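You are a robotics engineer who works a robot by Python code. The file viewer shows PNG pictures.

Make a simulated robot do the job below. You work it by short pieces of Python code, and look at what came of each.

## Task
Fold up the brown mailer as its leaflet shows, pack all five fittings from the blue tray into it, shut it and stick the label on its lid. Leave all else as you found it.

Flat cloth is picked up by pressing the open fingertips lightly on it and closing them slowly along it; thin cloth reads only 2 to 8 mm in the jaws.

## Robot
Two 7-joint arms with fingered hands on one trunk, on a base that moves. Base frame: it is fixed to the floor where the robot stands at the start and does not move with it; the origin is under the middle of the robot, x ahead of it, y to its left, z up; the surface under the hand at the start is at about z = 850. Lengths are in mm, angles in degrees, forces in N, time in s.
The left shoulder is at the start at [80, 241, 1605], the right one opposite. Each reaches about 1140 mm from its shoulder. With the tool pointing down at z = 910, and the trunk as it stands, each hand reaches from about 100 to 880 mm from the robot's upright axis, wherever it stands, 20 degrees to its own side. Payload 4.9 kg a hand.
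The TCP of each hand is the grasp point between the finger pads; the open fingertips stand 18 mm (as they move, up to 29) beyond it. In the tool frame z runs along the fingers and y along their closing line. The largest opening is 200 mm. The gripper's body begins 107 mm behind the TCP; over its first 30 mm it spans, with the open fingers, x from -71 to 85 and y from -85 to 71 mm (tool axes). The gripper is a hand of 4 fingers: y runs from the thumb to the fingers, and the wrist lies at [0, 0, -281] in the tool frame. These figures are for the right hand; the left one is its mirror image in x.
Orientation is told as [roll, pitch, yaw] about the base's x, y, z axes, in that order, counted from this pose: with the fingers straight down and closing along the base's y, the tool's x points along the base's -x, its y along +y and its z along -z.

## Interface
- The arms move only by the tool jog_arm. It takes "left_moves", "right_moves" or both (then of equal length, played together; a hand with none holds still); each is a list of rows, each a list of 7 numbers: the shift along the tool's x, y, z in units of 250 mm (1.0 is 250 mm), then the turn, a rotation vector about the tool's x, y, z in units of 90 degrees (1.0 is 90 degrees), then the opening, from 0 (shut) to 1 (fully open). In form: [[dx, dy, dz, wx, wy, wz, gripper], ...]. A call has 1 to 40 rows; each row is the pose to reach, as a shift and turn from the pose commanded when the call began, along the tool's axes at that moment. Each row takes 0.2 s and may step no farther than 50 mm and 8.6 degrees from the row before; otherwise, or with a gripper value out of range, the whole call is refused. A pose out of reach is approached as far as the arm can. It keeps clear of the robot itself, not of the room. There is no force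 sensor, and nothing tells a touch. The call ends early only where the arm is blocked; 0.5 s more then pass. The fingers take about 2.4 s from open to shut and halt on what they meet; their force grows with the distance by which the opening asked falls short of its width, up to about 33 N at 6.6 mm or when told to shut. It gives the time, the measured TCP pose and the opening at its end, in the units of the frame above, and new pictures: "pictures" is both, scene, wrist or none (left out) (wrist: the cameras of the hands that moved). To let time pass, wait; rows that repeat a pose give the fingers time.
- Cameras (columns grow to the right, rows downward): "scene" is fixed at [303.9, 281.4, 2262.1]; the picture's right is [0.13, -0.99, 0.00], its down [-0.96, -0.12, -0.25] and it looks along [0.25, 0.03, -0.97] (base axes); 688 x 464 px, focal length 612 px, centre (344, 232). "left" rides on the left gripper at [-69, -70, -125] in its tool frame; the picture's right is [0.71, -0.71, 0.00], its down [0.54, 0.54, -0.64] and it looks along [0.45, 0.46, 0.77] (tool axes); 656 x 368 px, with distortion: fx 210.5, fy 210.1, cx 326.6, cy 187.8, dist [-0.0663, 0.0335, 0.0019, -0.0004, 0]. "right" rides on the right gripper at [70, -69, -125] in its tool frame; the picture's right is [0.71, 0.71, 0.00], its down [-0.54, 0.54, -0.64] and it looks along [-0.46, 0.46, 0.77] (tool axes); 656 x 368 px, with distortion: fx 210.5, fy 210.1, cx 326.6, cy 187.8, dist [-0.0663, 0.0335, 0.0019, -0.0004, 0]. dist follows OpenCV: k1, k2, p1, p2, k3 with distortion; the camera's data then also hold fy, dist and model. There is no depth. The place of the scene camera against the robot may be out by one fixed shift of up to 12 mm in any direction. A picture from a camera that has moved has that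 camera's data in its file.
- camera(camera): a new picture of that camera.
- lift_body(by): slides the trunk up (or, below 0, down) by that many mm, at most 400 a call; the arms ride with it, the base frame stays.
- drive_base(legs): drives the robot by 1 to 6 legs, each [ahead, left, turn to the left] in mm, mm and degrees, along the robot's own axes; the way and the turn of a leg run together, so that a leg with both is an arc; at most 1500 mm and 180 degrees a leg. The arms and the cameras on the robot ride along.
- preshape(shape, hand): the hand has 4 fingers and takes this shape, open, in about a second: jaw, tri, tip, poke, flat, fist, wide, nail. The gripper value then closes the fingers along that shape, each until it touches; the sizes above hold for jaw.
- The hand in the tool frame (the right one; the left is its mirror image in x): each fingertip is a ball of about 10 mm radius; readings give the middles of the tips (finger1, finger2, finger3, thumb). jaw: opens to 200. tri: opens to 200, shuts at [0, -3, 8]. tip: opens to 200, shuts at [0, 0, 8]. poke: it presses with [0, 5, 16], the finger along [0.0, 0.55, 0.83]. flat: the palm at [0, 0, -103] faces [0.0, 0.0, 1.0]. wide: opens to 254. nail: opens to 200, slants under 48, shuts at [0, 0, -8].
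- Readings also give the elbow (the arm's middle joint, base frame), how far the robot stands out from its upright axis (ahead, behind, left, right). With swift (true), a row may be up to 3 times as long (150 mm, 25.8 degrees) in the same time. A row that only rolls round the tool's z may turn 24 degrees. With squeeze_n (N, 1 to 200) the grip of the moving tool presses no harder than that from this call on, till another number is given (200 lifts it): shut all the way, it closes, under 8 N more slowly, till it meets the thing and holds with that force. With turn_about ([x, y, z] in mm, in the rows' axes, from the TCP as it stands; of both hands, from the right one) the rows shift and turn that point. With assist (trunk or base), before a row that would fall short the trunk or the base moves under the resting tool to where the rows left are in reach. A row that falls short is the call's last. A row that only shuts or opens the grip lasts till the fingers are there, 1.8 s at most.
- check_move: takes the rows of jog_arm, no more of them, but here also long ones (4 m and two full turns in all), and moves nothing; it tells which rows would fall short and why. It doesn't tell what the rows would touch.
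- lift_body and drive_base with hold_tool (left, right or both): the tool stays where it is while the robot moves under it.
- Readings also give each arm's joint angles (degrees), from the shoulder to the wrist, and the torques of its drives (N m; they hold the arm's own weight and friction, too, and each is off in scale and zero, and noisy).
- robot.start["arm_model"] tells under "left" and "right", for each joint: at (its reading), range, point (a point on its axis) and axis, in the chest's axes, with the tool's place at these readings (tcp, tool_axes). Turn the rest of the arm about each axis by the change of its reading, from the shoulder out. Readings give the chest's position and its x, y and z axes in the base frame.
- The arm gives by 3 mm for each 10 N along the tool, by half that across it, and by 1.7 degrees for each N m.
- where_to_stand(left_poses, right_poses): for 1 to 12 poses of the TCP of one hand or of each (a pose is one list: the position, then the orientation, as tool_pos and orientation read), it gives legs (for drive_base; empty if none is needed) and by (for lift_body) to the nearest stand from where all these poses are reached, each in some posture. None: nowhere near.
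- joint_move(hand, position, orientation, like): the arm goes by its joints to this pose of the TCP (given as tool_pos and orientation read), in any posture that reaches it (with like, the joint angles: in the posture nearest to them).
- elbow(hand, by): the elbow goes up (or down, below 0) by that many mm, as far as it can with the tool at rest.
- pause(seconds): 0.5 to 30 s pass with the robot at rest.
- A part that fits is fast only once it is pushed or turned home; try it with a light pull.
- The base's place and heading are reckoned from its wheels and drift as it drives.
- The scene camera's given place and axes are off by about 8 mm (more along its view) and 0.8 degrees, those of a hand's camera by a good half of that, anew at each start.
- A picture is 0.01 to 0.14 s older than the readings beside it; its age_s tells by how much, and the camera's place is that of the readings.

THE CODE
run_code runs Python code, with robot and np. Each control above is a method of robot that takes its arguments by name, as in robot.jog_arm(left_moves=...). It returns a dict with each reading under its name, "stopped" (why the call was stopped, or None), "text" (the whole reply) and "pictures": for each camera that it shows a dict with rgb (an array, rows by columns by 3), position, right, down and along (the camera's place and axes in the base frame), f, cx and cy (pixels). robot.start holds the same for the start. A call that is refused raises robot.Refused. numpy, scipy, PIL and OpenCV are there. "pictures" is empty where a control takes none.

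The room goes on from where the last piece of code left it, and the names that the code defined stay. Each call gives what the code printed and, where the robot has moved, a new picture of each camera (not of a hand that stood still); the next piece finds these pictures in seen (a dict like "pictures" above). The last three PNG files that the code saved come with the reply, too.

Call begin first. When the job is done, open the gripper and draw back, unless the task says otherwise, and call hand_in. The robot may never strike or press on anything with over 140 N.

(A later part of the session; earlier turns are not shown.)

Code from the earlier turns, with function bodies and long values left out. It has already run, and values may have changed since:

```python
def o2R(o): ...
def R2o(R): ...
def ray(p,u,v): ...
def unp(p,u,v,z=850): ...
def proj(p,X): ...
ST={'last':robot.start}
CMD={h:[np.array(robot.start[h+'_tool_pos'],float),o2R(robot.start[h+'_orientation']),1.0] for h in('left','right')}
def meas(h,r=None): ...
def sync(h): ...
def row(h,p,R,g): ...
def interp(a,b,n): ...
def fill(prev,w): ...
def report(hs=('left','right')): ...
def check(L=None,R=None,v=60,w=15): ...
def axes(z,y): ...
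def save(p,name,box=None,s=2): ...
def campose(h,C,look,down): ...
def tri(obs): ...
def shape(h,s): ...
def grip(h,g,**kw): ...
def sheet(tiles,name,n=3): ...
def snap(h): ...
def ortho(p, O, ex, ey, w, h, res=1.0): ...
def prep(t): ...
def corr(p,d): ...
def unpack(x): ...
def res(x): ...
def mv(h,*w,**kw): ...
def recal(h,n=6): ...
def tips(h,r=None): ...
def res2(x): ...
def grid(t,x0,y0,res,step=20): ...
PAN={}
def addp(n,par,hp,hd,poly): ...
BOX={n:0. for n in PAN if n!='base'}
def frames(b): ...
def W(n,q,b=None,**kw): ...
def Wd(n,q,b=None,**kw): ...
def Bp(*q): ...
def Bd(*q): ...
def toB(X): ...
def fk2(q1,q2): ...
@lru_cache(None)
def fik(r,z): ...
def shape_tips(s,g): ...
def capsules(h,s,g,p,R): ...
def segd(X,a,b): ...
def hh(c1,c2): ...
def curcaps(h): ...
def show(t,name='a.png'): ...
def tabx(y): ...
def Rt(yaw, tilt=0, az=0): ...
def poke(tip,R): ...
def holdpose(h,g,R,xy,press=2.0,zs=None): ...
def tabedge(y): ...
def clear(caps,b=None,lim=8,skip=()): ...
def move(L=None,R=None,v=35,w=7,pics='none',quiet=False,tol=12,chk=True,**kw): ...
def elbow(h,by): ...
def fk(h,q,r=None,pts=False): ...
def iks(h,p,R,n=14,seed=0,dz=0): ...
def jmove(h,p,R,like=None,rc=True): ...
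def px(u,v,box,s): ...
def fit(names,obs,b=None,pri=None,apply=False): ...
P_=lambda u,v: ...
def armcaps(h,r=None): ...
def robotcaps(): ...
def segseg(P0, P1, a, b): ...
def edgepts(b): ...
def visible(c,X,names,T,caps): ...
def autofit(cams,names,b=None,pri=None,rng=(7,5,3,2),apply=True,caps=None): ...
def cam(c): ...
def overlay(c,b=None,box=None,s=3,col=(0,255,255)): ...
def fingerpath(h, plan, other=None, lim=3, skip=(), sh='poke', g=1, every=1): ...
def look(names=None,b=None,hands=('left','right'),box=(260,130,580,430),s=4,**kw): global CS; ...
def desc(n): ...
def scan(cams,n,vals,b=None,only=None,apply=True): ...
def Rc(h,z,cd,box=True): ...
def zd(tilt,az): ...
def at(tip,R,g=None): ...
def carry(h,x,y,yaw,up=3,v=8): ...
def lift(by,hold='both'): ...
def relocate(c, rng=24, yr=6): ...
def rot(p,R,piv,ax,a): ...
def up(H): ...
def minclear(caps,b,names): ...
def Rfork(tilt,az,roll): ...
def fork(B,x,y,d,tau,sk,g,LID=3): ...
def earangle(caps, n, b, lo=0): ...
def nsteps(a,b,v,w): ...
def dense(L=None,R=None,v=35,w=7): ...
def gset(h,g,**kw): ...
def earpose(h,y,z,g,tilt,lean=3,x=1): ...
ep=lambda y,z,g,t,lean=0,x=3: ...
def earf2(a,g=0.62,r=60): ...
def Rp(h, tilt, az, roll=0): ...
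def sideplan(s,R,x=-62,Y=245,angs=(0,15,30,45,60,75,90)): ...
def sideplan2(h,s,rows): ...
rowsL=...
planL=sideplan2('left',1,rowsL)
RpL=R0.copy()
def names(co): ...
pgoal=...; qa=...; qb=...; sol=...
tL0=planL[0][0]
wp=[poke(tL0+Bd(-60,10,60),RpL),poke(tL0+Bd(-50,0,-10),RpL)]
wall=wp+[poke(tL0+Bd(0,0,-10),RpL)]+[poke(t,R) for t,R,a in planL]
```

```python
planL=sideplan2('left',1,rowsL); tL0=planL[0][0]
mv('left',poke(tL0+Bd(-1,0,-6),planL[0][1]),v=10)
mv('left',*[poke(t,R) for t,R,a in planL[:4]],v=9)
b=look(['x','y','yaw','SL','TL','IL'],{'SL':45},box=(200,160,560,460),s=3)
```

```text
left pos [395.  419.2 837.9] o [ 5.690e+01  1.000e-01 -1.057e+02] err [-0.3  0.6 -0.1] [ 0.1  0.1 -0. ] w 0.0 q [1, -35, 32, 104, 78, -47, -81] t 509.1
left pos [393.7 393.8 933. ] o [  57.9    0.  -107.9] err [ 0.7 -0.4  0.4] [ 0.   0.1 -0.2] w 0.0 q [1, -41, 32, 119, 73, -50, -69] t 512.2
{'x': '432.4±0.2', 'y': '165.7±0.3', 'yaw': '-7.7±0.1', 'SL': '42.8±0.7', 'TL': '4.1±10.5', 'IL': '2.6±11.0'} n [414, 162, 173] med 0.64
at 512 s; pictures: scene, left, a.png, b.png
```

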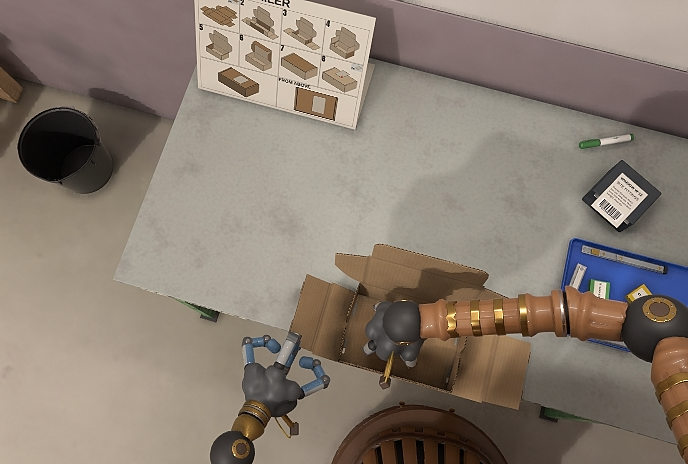

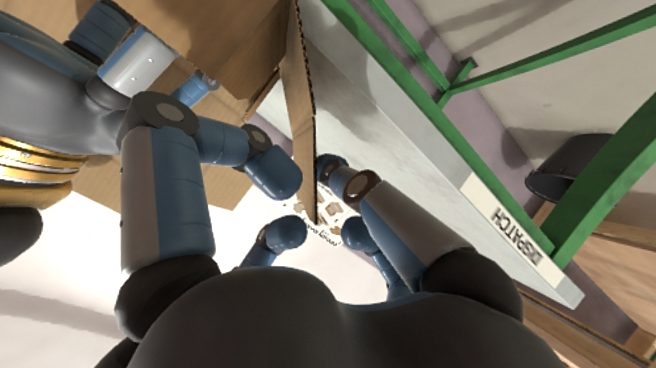

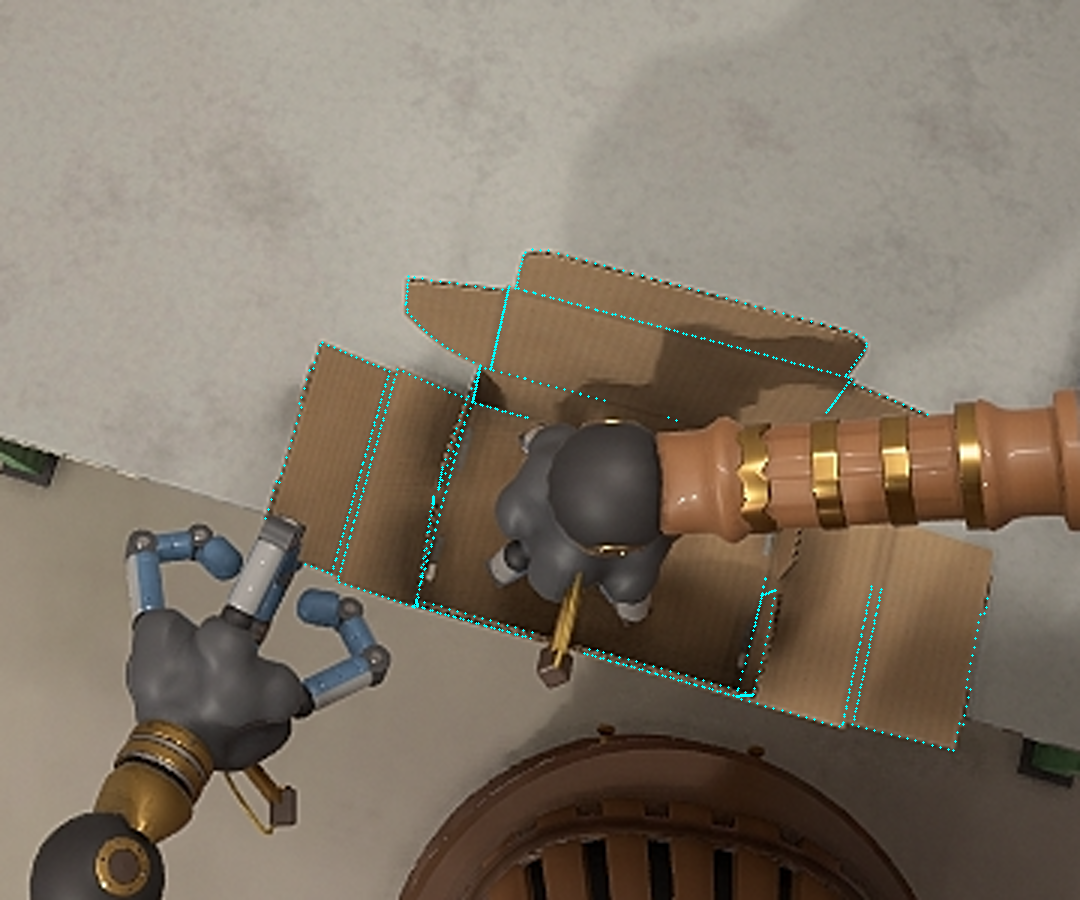

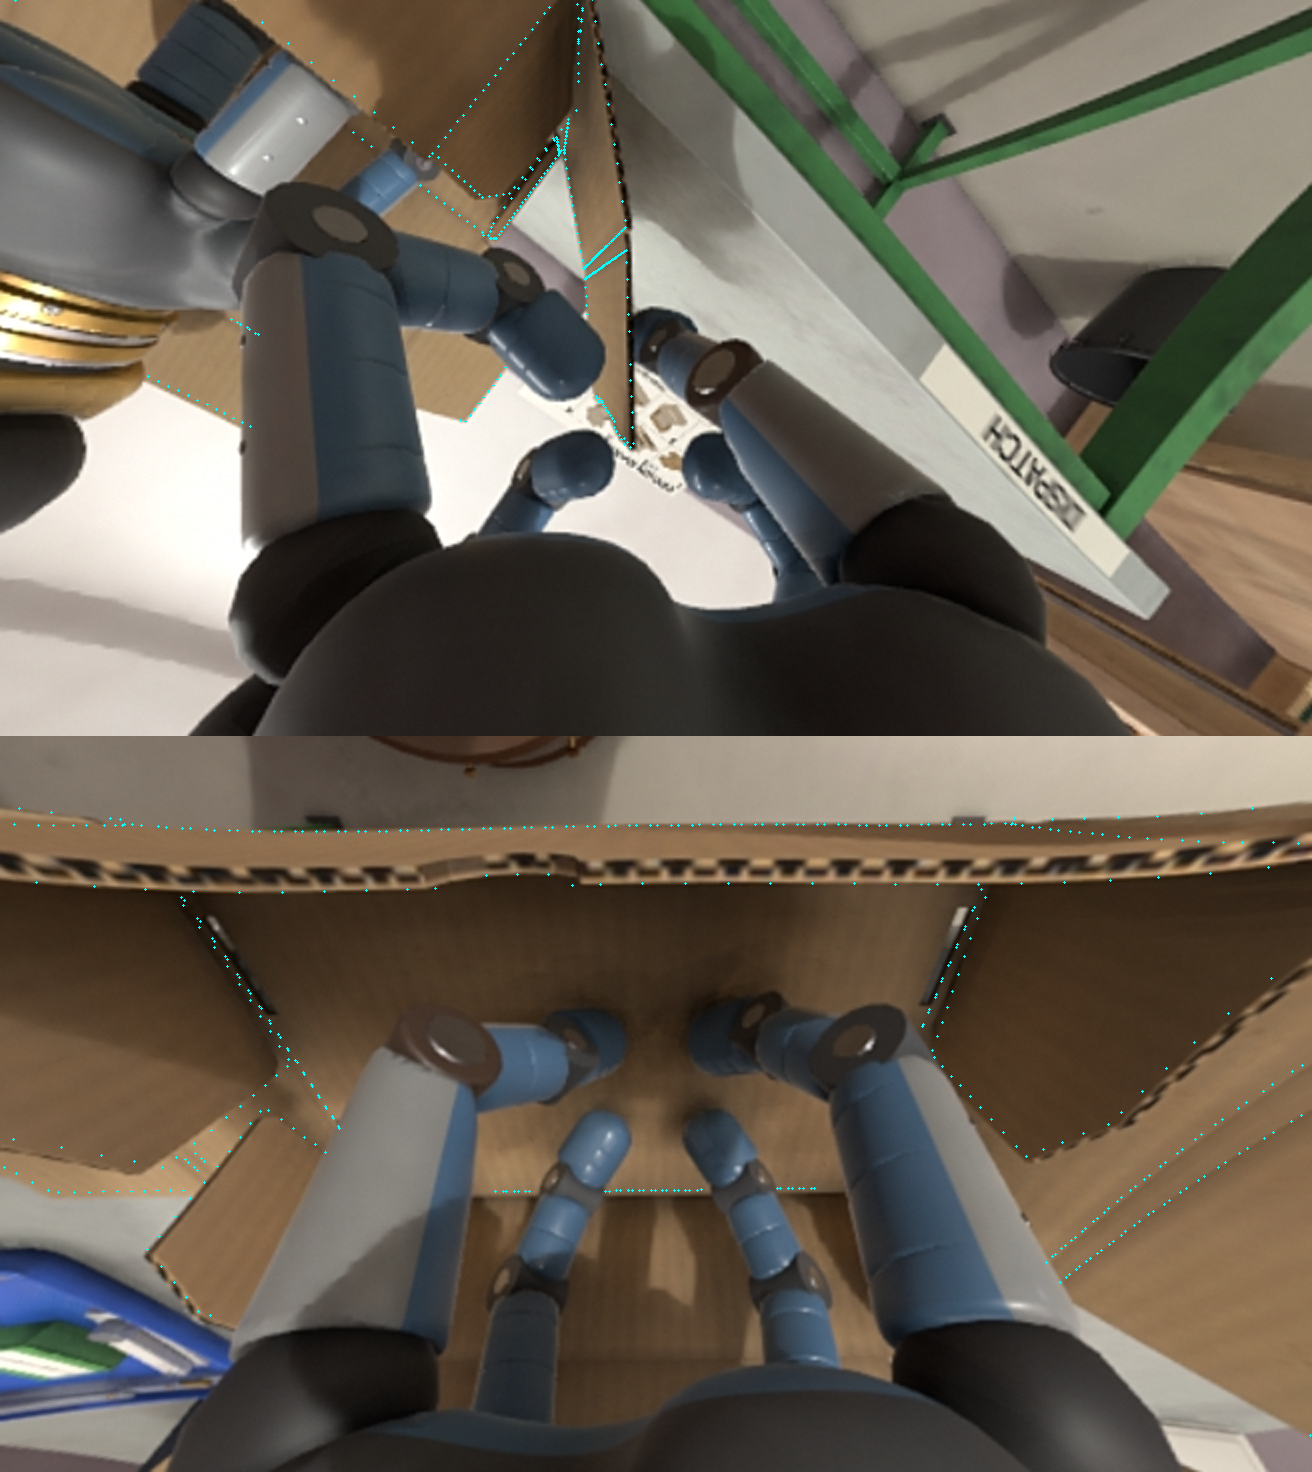

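```python
planL=sideplan2('left',1,rowsL)
mv('left',*[poke(t,R) for t,R,a in planL[4:]],v=9)
tE,RE,_=planL[-1]
mv('left',poke(tE+Bd(0,-5,0),RE),v=4)
robot.pause(seconds=3)
b=look(['x','y','yaw','SL','TL','IL','eFL','eBL','B','F'],{'SL':89,'TL':5,'IL':5,'eFL':90,'eBL':90},box=(200,160,560,460),s=3)
```

```text
left pos [383.2 314.6 978.7] o [  54.8    0.2 -119.6] err [-0.4  0.1  1. ] [0.3 0.1 0.1] w 0.0 q [-3, -44, 30, 130, 67, -57, -64] t 515.1
left pos [383.2 310.3 978.7] o [  54.8    0.2 -119.6] err [0.3 0.7 1. ] [0.3 0.1 0.1] w 0.0 q [-3, -44, 29, 130, 67, -57, -64] t 515.8
{'x': '433.3±0.2', 'y': '166.5±0.4', 'yaw': '-7.6±0.1', 'SL': '87.0±1.0', 'TL': '27.4±18.2', 'IL': '-23.7±18.7', 'eFL': '86.2±1.1', 'eBL': '85.4±2.0', 'B': '78.8±0.1', 'F': '90.6±0.3'} n [334, 99, 165] med 0.61
at 519 s; pictures: scene, left, a.png, b.png
```

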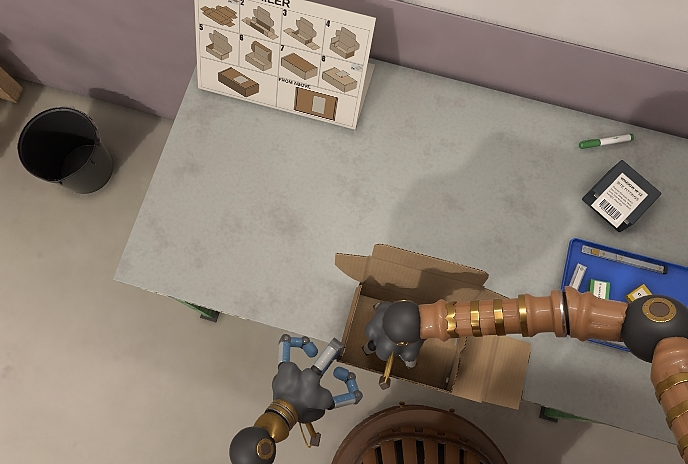

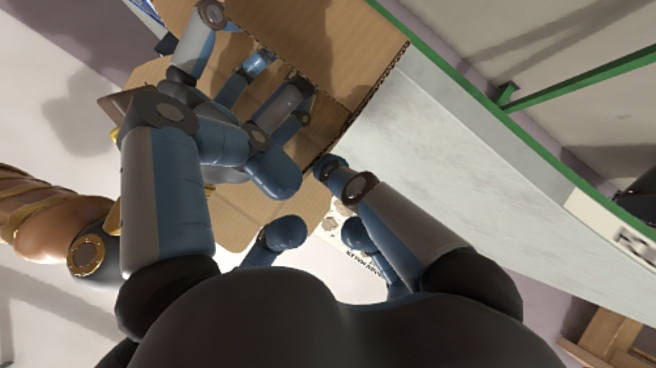

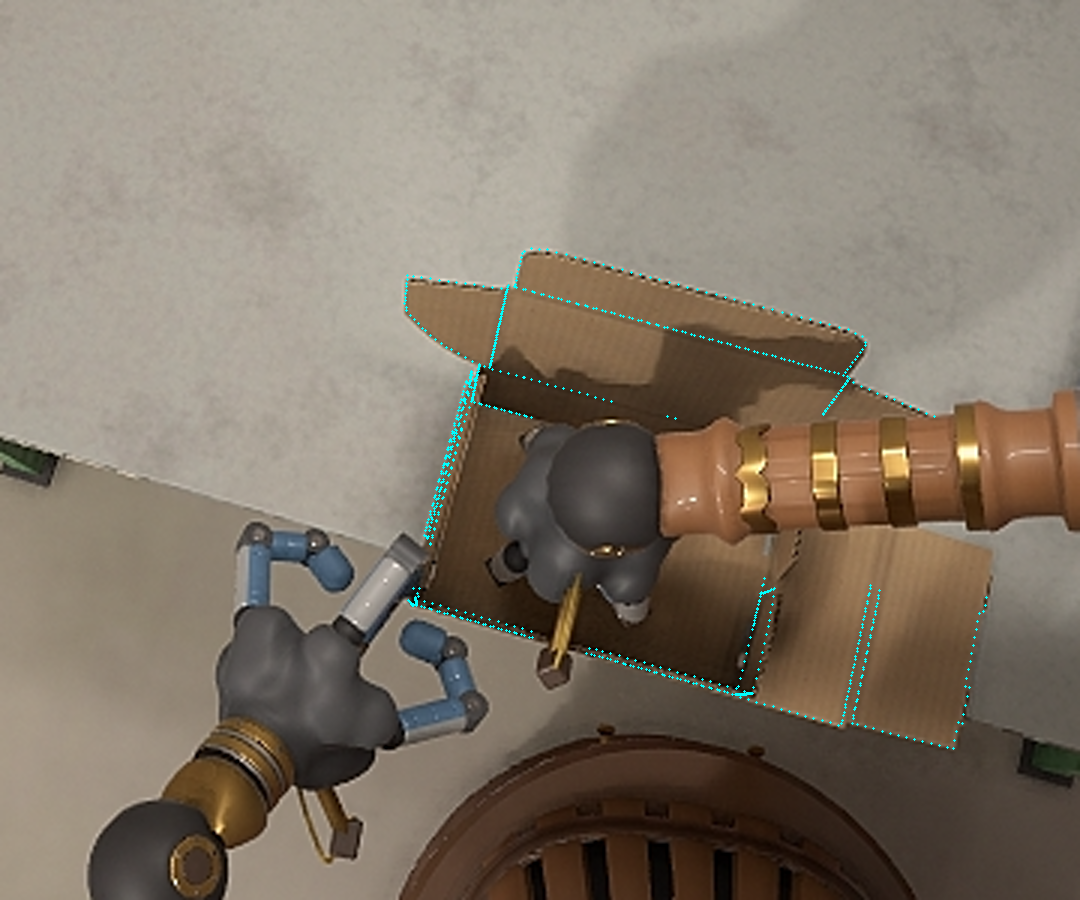

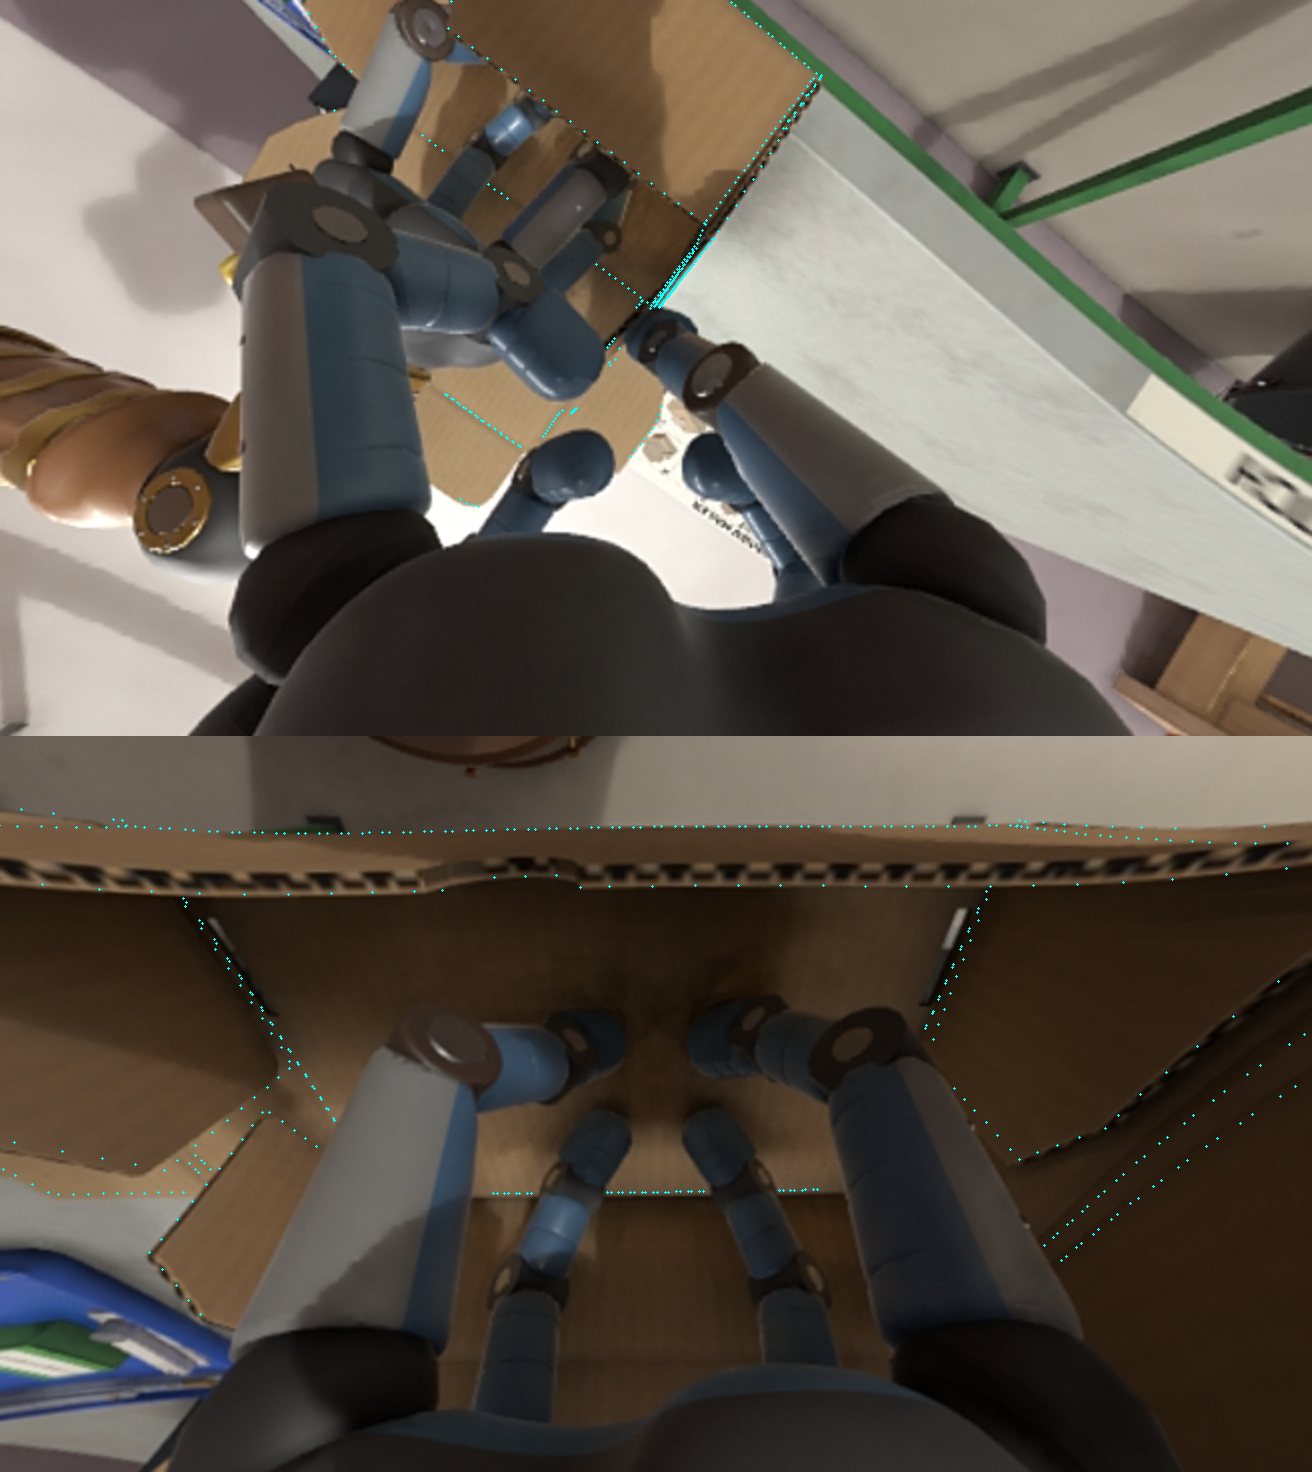

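```python
BOX.update(TL=3,IL=3)
mv('left',poke(tE+Bd(0,-8,0),RE),v=4); robot.pause(seconds=6)
mv('left',poke(tE,RE),*[poke(t,R) for t,R,a in planL[5:2:-1]],v=12)
mv('left',(CMD['left'][0]+Bd(-50,20,20),),v=20)
b=look(['x','y','yaw','SL','IL','eFL','eBL','B','F'],{'SL':65,'TL':1,'IL':1},box=(200,160,560,460),s=3)
```

```text
left pos [382.3 306.2 977.7] o [  55.     0.  -119.5] err [-0.2 -0.4 -0. ] [0.  0.  0.2] w 0.0 q [-3, -44, 28, 130, 66, -56, -63] t 520.2
left pos [392.6 394.1 931.9] o [  58.4    0.  -107.9] err [-0.1 -0.3 -0.7] [-0.1 -0.4 -0.2] w 0.0 q [0, -41, 32, 119, 74, -50, -70] t 528.6
left pos [345.1 420.6 953.8] o [  58.1   -0.2 -107.8] err [-0.7 -0.3  1.2] [-0.2 -0.  -0.1] w 0.0 q [2, -45, 37, 121, 80, -53, -73] t 529.7
{'x': '433.3±0.2', 'y': '166.0±0.3', 'yaw': '-7.6±0.1', 'SL': '66.1±0.7', 'IL': '4.0±1.4', 'eFL': '88.6±1.0', 'eBL': '90.2±0.6', 'B': '78.8±0.1', 'F': '90.3±0.3'} n [430, 138, 159] med 0.65
at 530 s; pictures: scene, left, a.png, b.png
```

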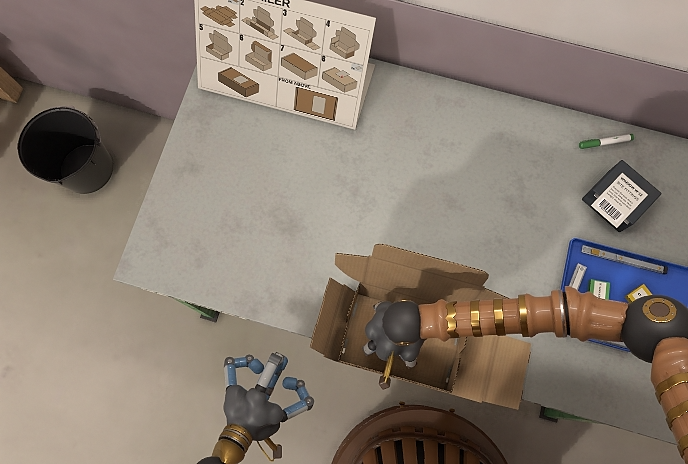

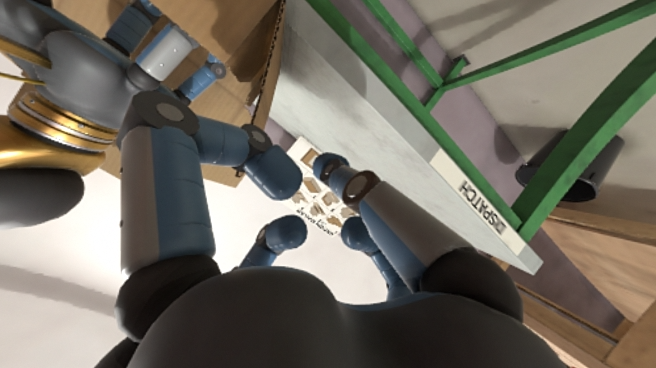

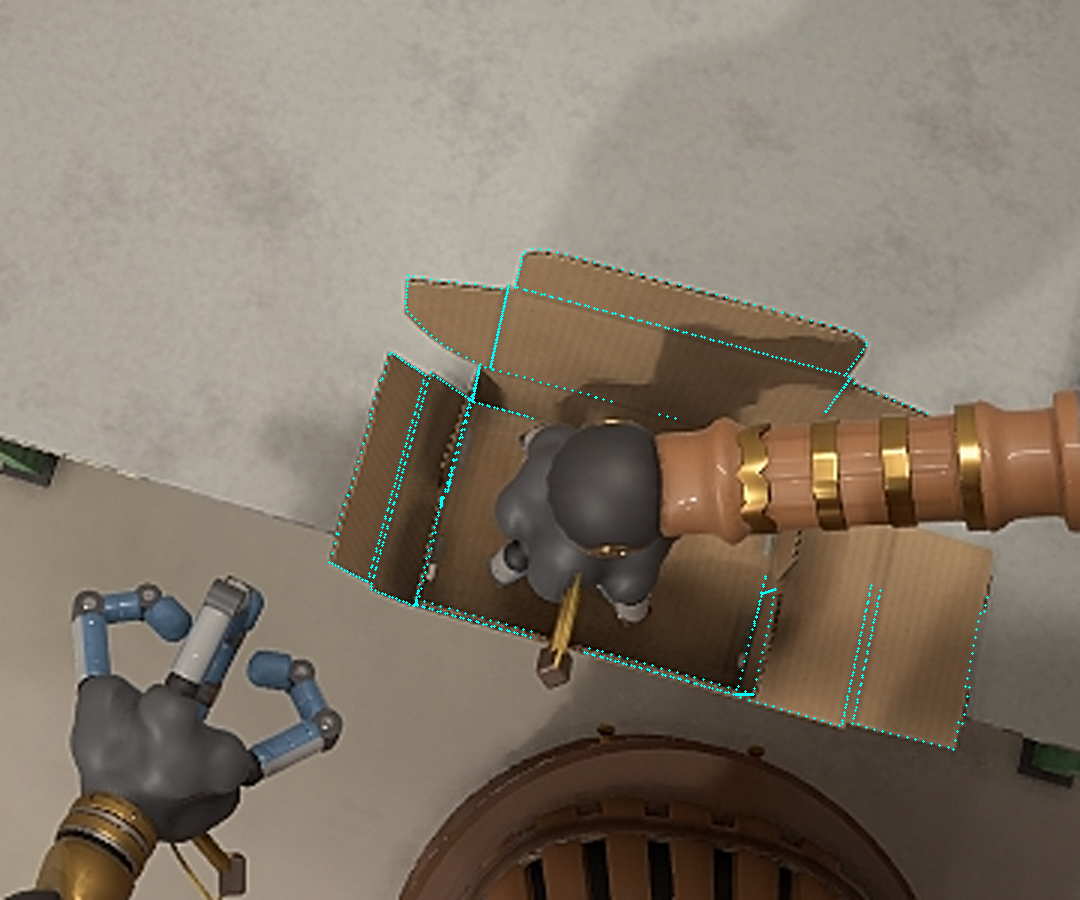

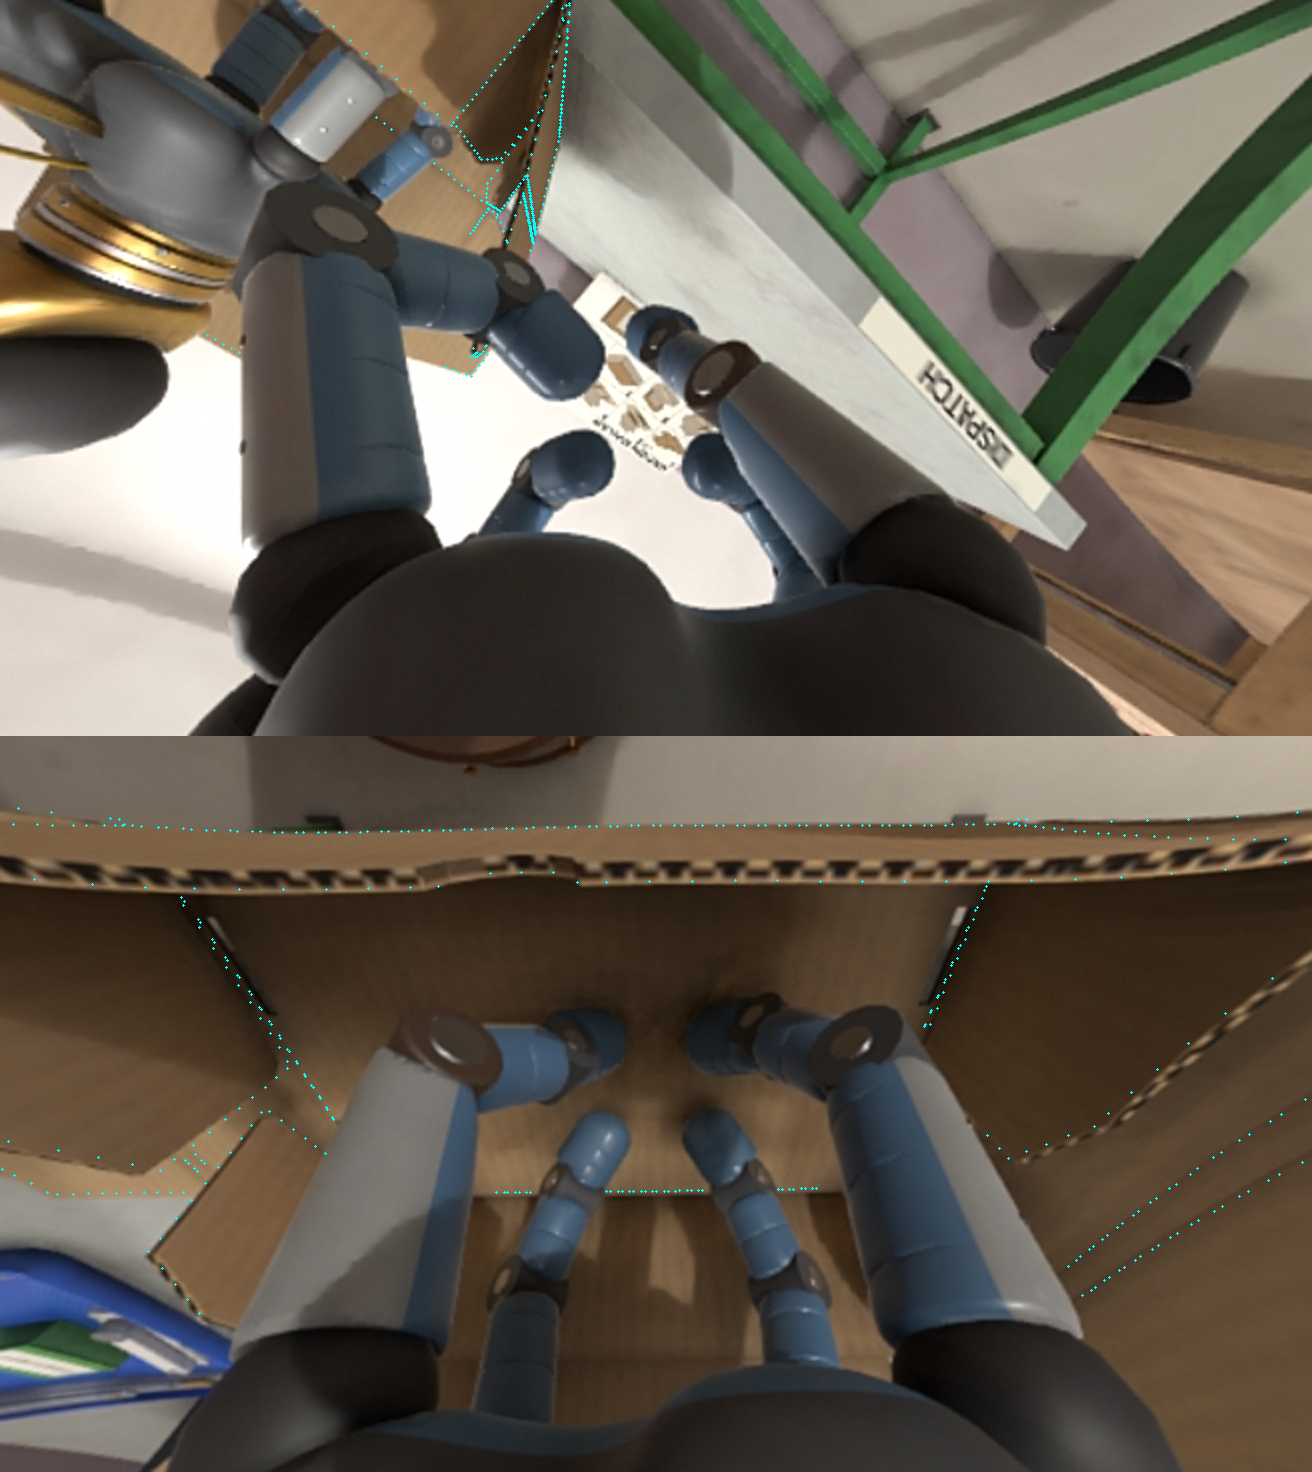

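```python
def wts(h,poses):
    r=robot.where_to_stand(**{h+'_poses':[[float(v) for v in np.r_[p,R2o(R)]] for p,R in poses]}); return r['text'].replace('\n',' | ')
for tilt,az,ro in [(57,8,0),(57,20,0),(50,20,0),(45,20,0),(50,30,0),(57,35,0)]:
    Rq=Rp('right',tilt,az,ro); t=W('SR',(-63,-250,-12))
    ps=[poke(t+Bd(-35,0,-6),Rq),poke(t,Rq)]
    print(tilt,az,ro,wts('right',ps),'wrist',(ps[0][0]-281*Rq[:,2]).round(),clear(capsules('right','poke',1,*ps[1]),BOX,6))
    print('   ',iks('right',*ps[0],n=6)[:2])
```

```text
57 8 0 legs: [[-75.0, 0.0, 0.0]] | by: 0.0 wrist [ 60. -70. 991.] {'thb/IR': 2.5, 'thtip/IR': -0.6}
    [(25, [-35, -41, -20, 110, -76, -50, 88], [-149.0, -382.0, 1166.0]), (25, [-36, -41, -19, 110, -76, -51, 89], [-144.0, -386.0, 1165.0])]
57 20 0 legs: [] | by: -100.0 wrist [  66. -121.  991.] {'thb/IR': 1.8, 'thtip/IR': -0.7}
    [(13, [1, -53, -16, 112, -55, -5, 42], [-258.0, -226.0, 1227.0]), (12, [7, -54, -16, 112, 21, -3, -36], [-261.0, -191.0, 1235.0])]
50 20 0 legs: [] | by: 0.0 wrist [  87. -116. 1019.] {'thb/IR': -0.5, 'thtip/IR': -2.7}
    [(16, [-10, -50, -16, 116, -42, -21, 36], [-241.0, -283.0, 1212.0]), (16, [-11, -50, -16, 116, -44, -22, 38], [-238.0, -290.0, 1210.0])]
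45 20 0 legs: [] | by: 0.0 wrist [ 103. -112. 1038.] {'thb/IR': -2.1, 'thtip/IR': -4.2}
    [(20, [-27, -46, -14, 119, -43, -38, 47], [-188.0, -367.0, 1187.0]), (19, [-19, -47, -15, 119, -39, -33, 38], [-213.0, -329.0, 1196.0])]
50 30 0 legs: [] | by: 0.0 wrist [  98. -153. 1019.] {'thb/IR': -1.8, 'thtip/IR': -3.0}
    [(16, [-13, -50, -11, 118, -11, -18, 2], [-237.0, -303.0, 1212.0]), (15, [-10, -51, -11, 118, -5, -18, -6], [-242.0, -287.0, 1214.0])]
57 35 0 legs: [] | by: 0.0 wrist [  88. -180.  991.] {'f3tip/IR': 5.9, 'thb/IR': 0.1, 'thtip/IR': -0.9, 'f3b/table': 3.6, 'f3tip/table': 3.6}
    [(15, [-9, -51, -8, 114, 48, -11, -59], [-244.0, -287.0, 1216.0]), (15, [-9, -51, -8, 114, 48, -11, -60], [-244.0, -287.0, 1216.0])]
at 530 s; pictures: scene
```

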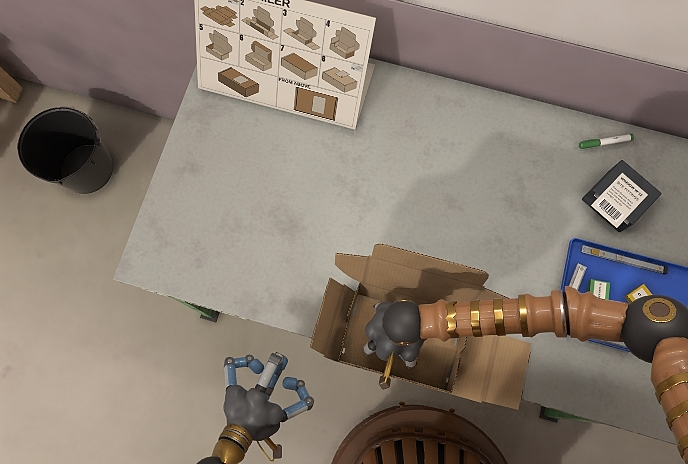

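```python
oth=tuple(n for n in PAN if n not in('SR','TR','IR','F','eFR'))
def costR(a,x,Y,tilt,az,ro):
    Rq=Rp('right',tilt,az,ro); t=W('SR',(x,-Y,-12),SR=a); p_,_=poke(t,Rq); cp=capsules('right','poke',1,p_,Rq)
    cl=clear(cp,{**BOX,'SR':a},6,oth); c=0
    for k,v in cl.items():
        if k.startswith('thtip') or k.startswith('thb'):
            c+=max(0,-v-(1 if 'table' not in k else -4))**2*.5
        else: c+=max(0,6-v)**2
    w=p_-281*Rq[:,2]; c+=max(0,170-np.hypot(w[0],w[1]))**2*.05
    return c,cl,w
cur=np.array([52,28,0.]); rowsR=[]
for a in (0,15,30,45,60,75,90):
    prev=cur.copy(); best=costR(a,-64,250,*cur)[0]
    for st in (8,8,4,4,2):
        for it in range(3):
            imp=False
            for i in range(3):
                for sg in(-1,1):
                    c2=cur.copy(); c2[i]+=sg*st; cc=costR(a,-64,250,*c2)[0]+0.02*((c2-prev)**2).sum()
                    if cc<best-1e-6: best,cur,imp=cc,c2,True
            if not imp: break
    c,cl,w=costR(a,-64,250,*cur); print(a,cur,round(c,1),cl,w.round()); rowsR.append((a,-64,250,*cur))
```

```text
0 [54. 28.  0.] 0.1 {'thb/IR': 0.6, 'thtip/IR': -1.5} [ 117. -155. 1009.]
15 [60. 24.  2.] 0.0 {'f3tip/IR': 5.8, 'thb/IR': 5.1, 'thtip/IR': 1.1} [  96. -143. 1016.]
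30 [56. 24.  2.] 0.0 {'thb/IR': 5.8, 'thtip/IR': 1.1} [ 108. -130. 1065.]
45 [54. 26.  2.] 0.2 {'thtip/IR': 1.1} [ 118. -119. 1100.]
60 [46. 26.  0.] 0.2 {'f2tip/IR': 5.6, 'thtip/IR': 1.1} [ 146.  -88. 1153.]
75 [48. 32.  2.] 0.0 {'f2tip/IR': 5.8, 'thtip/IR': 1.1} [ 152.  -83. 1161.]
90 [46. 32.  2.] 0.0 {'thtip/IR': 1.1} [ 162.  -49. 1176.]
at 530 s; pictures: none, as the robot has not moved
```

```python
rowsR=[(0,-64,250,54,28,0),(15,-64,250,55,26,0),(30,-64,250,54,25,0),(45,-64,250,52,26,0),(60,-64,250,47,27,0),(75,-64,250,47,32,0),(90,-63,250,46,34,0)]
mv('right',(CMD['right'][0]+[0,0,15],),v=6)
mv('right',(CMD['right'][0]+[0,0,150],),([380,-200,1080],),v=30)
planR=sideplan2('right',-1,rowsR)
preR=poke(planR[0][0]+Bd(-30,-20,130),planR[0][1])
for P_ in (preR,poke(*planR[0][:2]),poke(*planR[-1][:2])):
    print(P_[0].round()); [print('  ',s_) for s_ in iks('right',*P_,n=16)[:6]]
RhL=Rc('left',zd(0,0),[-1,0,0]); phL=holdpose('left',0.2,RhL,(5,-20),press=5,zs=854)
print('hold'); [print('  ',s_) for s_ in iks('left',phL,RhL,n=16)[:8]]
```

```text
right pos [440.9 183.8 882.7] o [  0.4  -0.1 -52.8] err [ 0.2 -0.6  0.7] [ 0.2 -0.4 -0.3] w 40.4 q [1, 62, -110, 91, 60, -73, 63] t 530.7
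right pos [ 376.2 -200.7 1080.3] o [  0.4  -0.1 -52.8] err [-3.8 -0.7  0.3] [ 0.2 -0.4 -0.3] w 40.3 q [58, 87, -121, 145, 62, -76, 55] t 535.5
[298. -91. 974.]
   (10, [-36, -56, -9, 137, -40, -33, 41], [-210.0, -442.0, 1245.0])
   (10, [-60, -54, -5, 137, -51, -48, 64], [-98.0, -531.0, 1231.0])
   (10, [-65, -54, -4, 137, -52, -52, 67], [-70.0, -545.0, 1229.0])
   (10, [-66, -54, -3, 137, -52, -53, 68], [-60.0, -549.0, 1229.0])
   (8, [-22, -58, -10, 137, -25, -26, 20], [-259.0, -371.0, 1257.0])
   (6, [-11, -60, -11, 137, -7, -24, -3], [-285.0, -305.0, 1268.0])
[330. -76. 844.]
   (21, [-37, -45, -6, 116, -49, -26, 56], [-156.0, -413.0, 1183.0])
   (21, [-46, -45, -4, 116, -53, -31, 64], [-125.0, -444.0, 1181.0])
   (21, [-49, -45, -4, 116, -54, -33, 67], [-113.0, -454.0, 1180.0])
   (20, [-27, -46, -8, 116, -41, -20, 41], [-189.0, -370.0, 1188.0])
   (18, [-9, -48, -11, 116, -6, -14, -3], [-228.0, -284.0, 1200.0])
   (17, [-1, -49, -12, 116, 16, -15, -30], [-238.0, -239.0, 1206.0])
[347.  35. 981.]
   (12, [6, -47, -32, 135, -14, -47, -13], [-225.0, -191.0, 1199.0])
   (12, [-5, -43, -29, 135, -19, -49, -1], [-203.0, -245.0, 1176.0])
   (12, [-14, -40, -26, 135, -22, -52, 7], [-178.0, -286.0, 1160.0])
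   (12, [-16, -39, -25, 135, -22, -52, 9], [-173.0, -294.0, 1157.0])
   (12, [-17, -39, -25, 135, -23, -53, 10], [-168.0, -300.0, 1155.0])
   (12, [-22, -37, -23, 135, -24, -54, 14], [-154.0, -318.0, 1150.0])
hold
   (23, [72, 39, -121, 115, 33, -92, 5], [192.0, 481.0, 1169.0])
   (19, [52, 62, -128, 115, 47, -73, 27], [339.0, 520.0, 1298.0])
   (18, [80, 31, -121, 115, 26, -97, -4], [147.0, 443.0, 1135.0])
   (12, [-75, -17, 48, 115, 13, -103, -22], [79.0, 350.0, 1094.0])
   (11, [25, -13, -33, 115, -7, -104, -47], [28.0, 192.0, 1085.0])
   (11, [22, -12, -31, 115, -6, -104, -46], [29.0, 198.0, 1084.0])
   (11, [22, -12, -31, 115, -6, -104, -46], [29.0, 198.0, 1084.0])
   (10, [21, -12, -30, 115, -6, -105, -46], [29.0, 200.0, 1084.0])
at 536 s; pictures: scene, right
```

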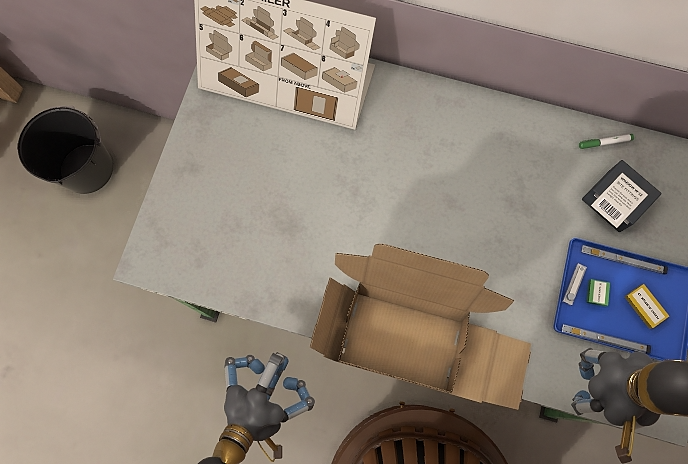

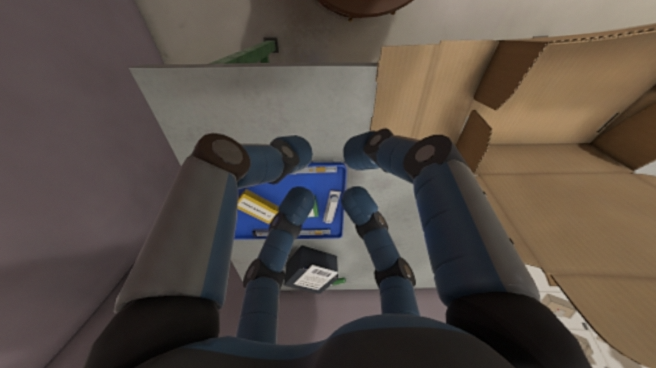

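```python
lift(70)
def jsim(h,qb,sh='poke',g=1,n=11,lim=50):
    o='left' if h=='right' else 'right'; qa=np.array(ST['last'][h+'_joint angles']); qb=np.array(qb,float); oc_=armcaps(o)+curcaps(o)
    for u in np.linspace(0,1,n):
        pp,RR,P=fk(h,qa+(qb-qa)*u,pts=True); ac=[('ua',P[1],P[3],68),('fa',P[3],P[5],52)]+capsules(h,sh,g,pp,RR)
        cl=clear(ac,BOX,lim); m=min(cl.items(),key=lambda kv:kv[1]) if cl else ''
        print('  ',pp.round(),P[3].round(),m,hh(ac,oc_))
mv('left',(CMD['left'][0]+[-20,60,110],),v=30)
pL1=Bp(-130,150,260)
sl=iks('left',pL1,RhL,n=16); [print(s_) for s_ in sl[:6]]
sr=iks('right',*preR,n=12); [print(s_) for s_ in sr[:4]]
jsim('right',sr[0][1])
sl1=[s_ for s_ in sl if s_[1][1]>20][0]; jsim('left',sl1[1])
```

```text
left pos [344.3 418.8 953.5] o [ 5.810e+01 -1.000e-01 -1.078e+02] err [-1.5 -2.1  0.9] [-0.1 -0.1 -0.1] w 0.0 q [2, -42, 34, 111, 84, -51, -83] t 537.3
right pos [ 377.6 -200.4 1078.5] o [  0.4  -0.1 -52.8] err [-2.4 -0.4 -1.5] [ 0.2 -0.4 -0.3] w 40.3 q [57, 81, -129, 139, 53, -73, 54] t 537.3
[2.1, 0.2, 1597.7] None
left pos [ 325.   480.2 1061. ] o [ 5.810e+01 -1.000e-01 -1.079e+02] err [ 0.7  1.4 -2.5] [ 0.   0.  -0.1] w 0.0 q [-2, -45, 48, 121, 86, -60, -72] t 539.5
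(2, [95, 73, -125, 145, 52, -87, 5], [76.0, 660.0, 1442.0])
(2, [94, 74, -125, 145, 52, -85, 6], [83.0, 664.0, 1453.0])
(2, [-76, 44, 122, 145, -40, -113, -125], [183.0, -35.0, 1259.0])
(0, [102, -41, -58, 145, -38, -115, -123], [170.0, -25.0, 1247.0])
(0, [102, -41, -58, 145, -38, -115, -123], [170.0, -25.0, 1247.0])
(0, [102, -41, -58, 145, -38, -115, -123], [170.0, -25.0, 1247.0])
(15, [-55, -51, -5, 126, -55, -41, 69], [-110.0, -506.0, 1285.0])
(15, [-60, -51, -4, 126, -56, -44, 72], [-87.0, -519.0, 1284.0])
(14, [-42, -52, -7, 126, -51, -31, 57], [-173.0, -457.0, 1291.0])
(13, [-33, -53, -8, 126, -45, -26, 47], [-207.0, -420.0, 1297.0])
   [ 373. -202. 1080.] [ 343. -591. 1504.]  (345.9, 'ua', 'ua')
   [ 420.   11. 1134.] [ 388. -508. 1414.]  (345.9, 'ua', 'ua')
   [ 419.  180. 1232.] [ 396. -412. 1332.]  (280.1, 'f1tip', 'f1a')
   [ 404.  286. 1333.] [ 365. -321. 1263.]  (215.0, 'cam', 'ua')
   [ 399.  335. 1400.] [ 299. -248. 1208.]  (166.9, 'cam', 'ua')
   [ 403.  345. 1406.] [ 210. -206. 1171.]  (159.0, 'cam', 'ua')
   [ 403.  328. 1349.] [ 109. -202. 1152.]  (173.3, 'fa', 'ua')
   [ 384.  281. 1245.] [  13. -237. 1153.]  (194.4, 'thtip', 'f2a')
   [ 346.  195. 1126.] [ -63. -307. 1176.]  (189.5, 'f1a', 'f1a')
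   [ 309.   66. 1026.] [-107. -401. 1219.]  (262.5, 'f1a', 'f1a')
   [299. -91. 973.] [-111. -504. 1283.]  (345.8, 'ua', 'ua')
   [ 322.  478. 1063.] [-217.  282. 1260.]  (345.9, 'ua', 'ua')
   [ 441.  352. 1102.] [-138.  233. 1203.]  (345.9, 'ua', 'ua')
   [ 545.  260. 1196.] [ -44.  212. 1166.] ('thtip/TUCK', 43.6) (343.2, 'f1a', 'palm')
   [ 612.  193. 1309.] [  49.  223. 1150.]  (328.4, 'f1a', 'palm')
   [ 637.  138. 1403.] [ 132.  262. 1153.]  (302.3, 'f1a', 'ball')
   [ 634.   93. 1450.] [ 192.  324. 1173.]  (278.6, 'f1a', 'ball')
   [ 615.   67. 1437.] [ 226.  400. 1207.]  (251.2, 'f1a', 'ball')
   [ 585.   76. 1372.] [ 228.  482. 1252.]  (237.5, 'f1a', 'fa')
   [ 537.  131. 1275.] [ 201.  558. 1308.]  (261.4, 'f1a', 'palm')
   [ 453.  227. 1177.] [ 147.  621. 1373.]  (304.5, 'f2a', 'palm')
   [ 321.  341. 1108.] [  73.  662. 1445.]  (346.0, 'ua', 'ua')
at 540 s; pictures: scene, left
```

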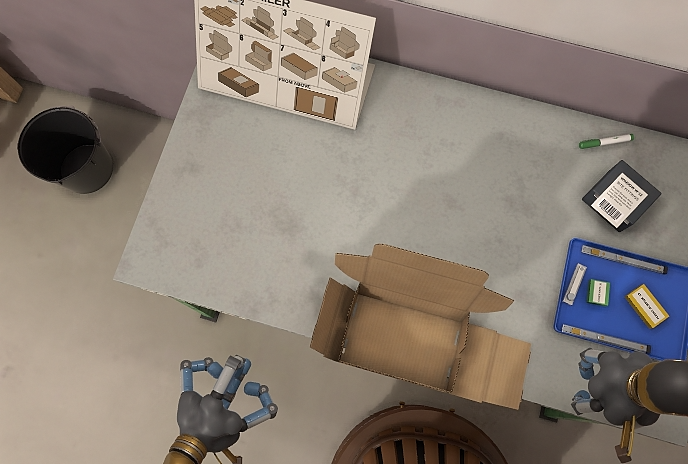

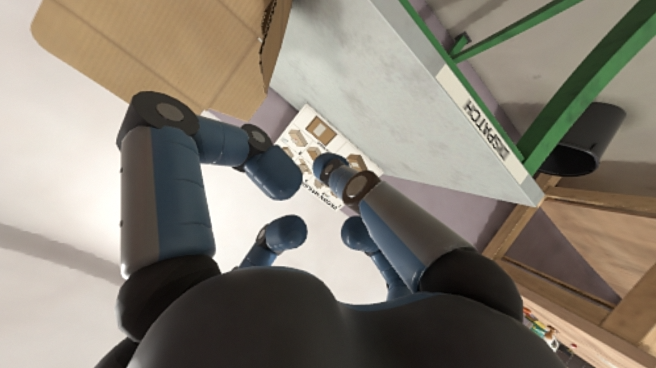

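```python
wpL=[(Bp(-130,200,215),Rc('left',zd(25,0),[-1,0,0])),(Bp(-70,20,190),Rc('left',zd(10,0),[-1,0,0])),(phL+[0,0,110],RhL),(phL,)]
check(L=wpL)
for p_,R_ in wpL[:3]: print(clear(capsules('left','jaw',0.2,p_,R_),BOX,40))
check(R=[([330,-260,1020],Rp('right',30,60,0)),preR,poke(planR[0][0]+Bd(-35,-10,-6),planR[0][1])]+[poke(t,R) for t,R,a in planR])
```

```text
every row is in reach
left fingertips at the last pose, as now bent (base frame): [[411.0, 127.0, 904.0], [459.0, 121.0, 903.0], [465.0, 168.0, 904.0], [438.0, 148.0, 857.0]]
{}
{}
{}
right hand would fall short: row 4, 5, 6, 7, 8, 9, 10, 11, 12, 13, 14, 15, 16 (row 4: joint 1, 3 at its end (1 is at the shoulder); short by 59.0 mm and 14.0 degrees; another posture of the arm reaches the last pose; with assist the robot looks for a place from which the rows are in reach)
right fingertips at the last pose, as now bent (base frame): [[339.0, 63.0, 975.0], [370.0, 46.0, 996.0], [365.0, 10.0, 975.0], [333.0, 28.0, 954.0]]
at 540 s; pictures: scene
```

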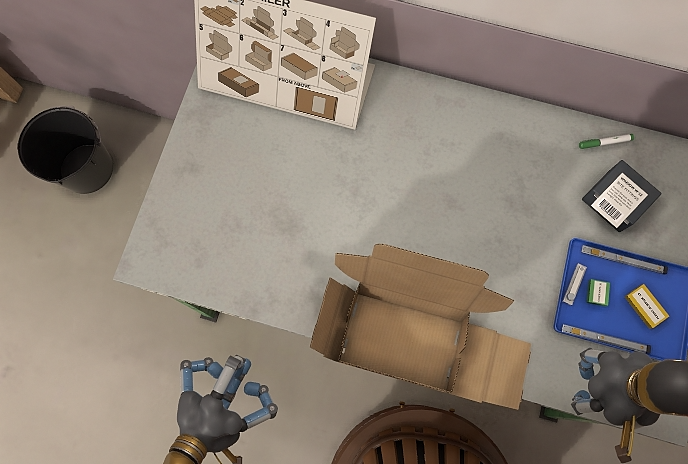

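```python
c=cam('right')
for uv,z in [((131,69),850),((160,140),850),((130,62),0),((75,5),0),((105,60),0)]: print(uv,unp(c,*uv,z).round())
shape('right','poke')
mv('right',([400,-300,1060],),v=30)
pq=np.array([360,-300,1060.]); sr=iks('right',pq,planR[0][1],n=12); [print(s_) for s_ in sr[:6]]
save(c,'a.png',(0,0,656,368),2)
```

```text
(131, 69) [ 296. -480.  850.]
(160, 140) [ 409. -513.  850.]
(130, 62) [  310. -1171.     0.]
(75, 5) [  111. -1223.     0.]
(105, 60) [  289. -1282.     0.]
right pos [ 398.7 -300.4 1060.5] o [  0.4   0.  -52.8] err [-1.3 -0.4  0.5] [0.1 0.1 0. ] w 0.1 q [67, 88, -133, 134, 55, -62, 40] t 542.6
(11, [87, -42, -10, 136, 47, -101, -93], [72.0, 29.0, 1238.0])
(11, [52, -41, 4, 136, 55, -81, -78], [-87.0, -37.0, 1231.0])
(11, [46, -41, 7, 136, 56, -78, -75], [-112.0, -55.0, 1233.0])
(11, [39, -42, 10, 136, 57, -74, -72], [-136.0, -76.0, 1236.0])
(11, [34, -43, 12, 136, 58, -70, -70], [-157.0, -97.0, 1240.0])
(11, [32, -43, 13, 136, 58, -69, -69], [-163.0, -104.0, 1241.0])
at 543 s; pictures: scene, right, a.png
```

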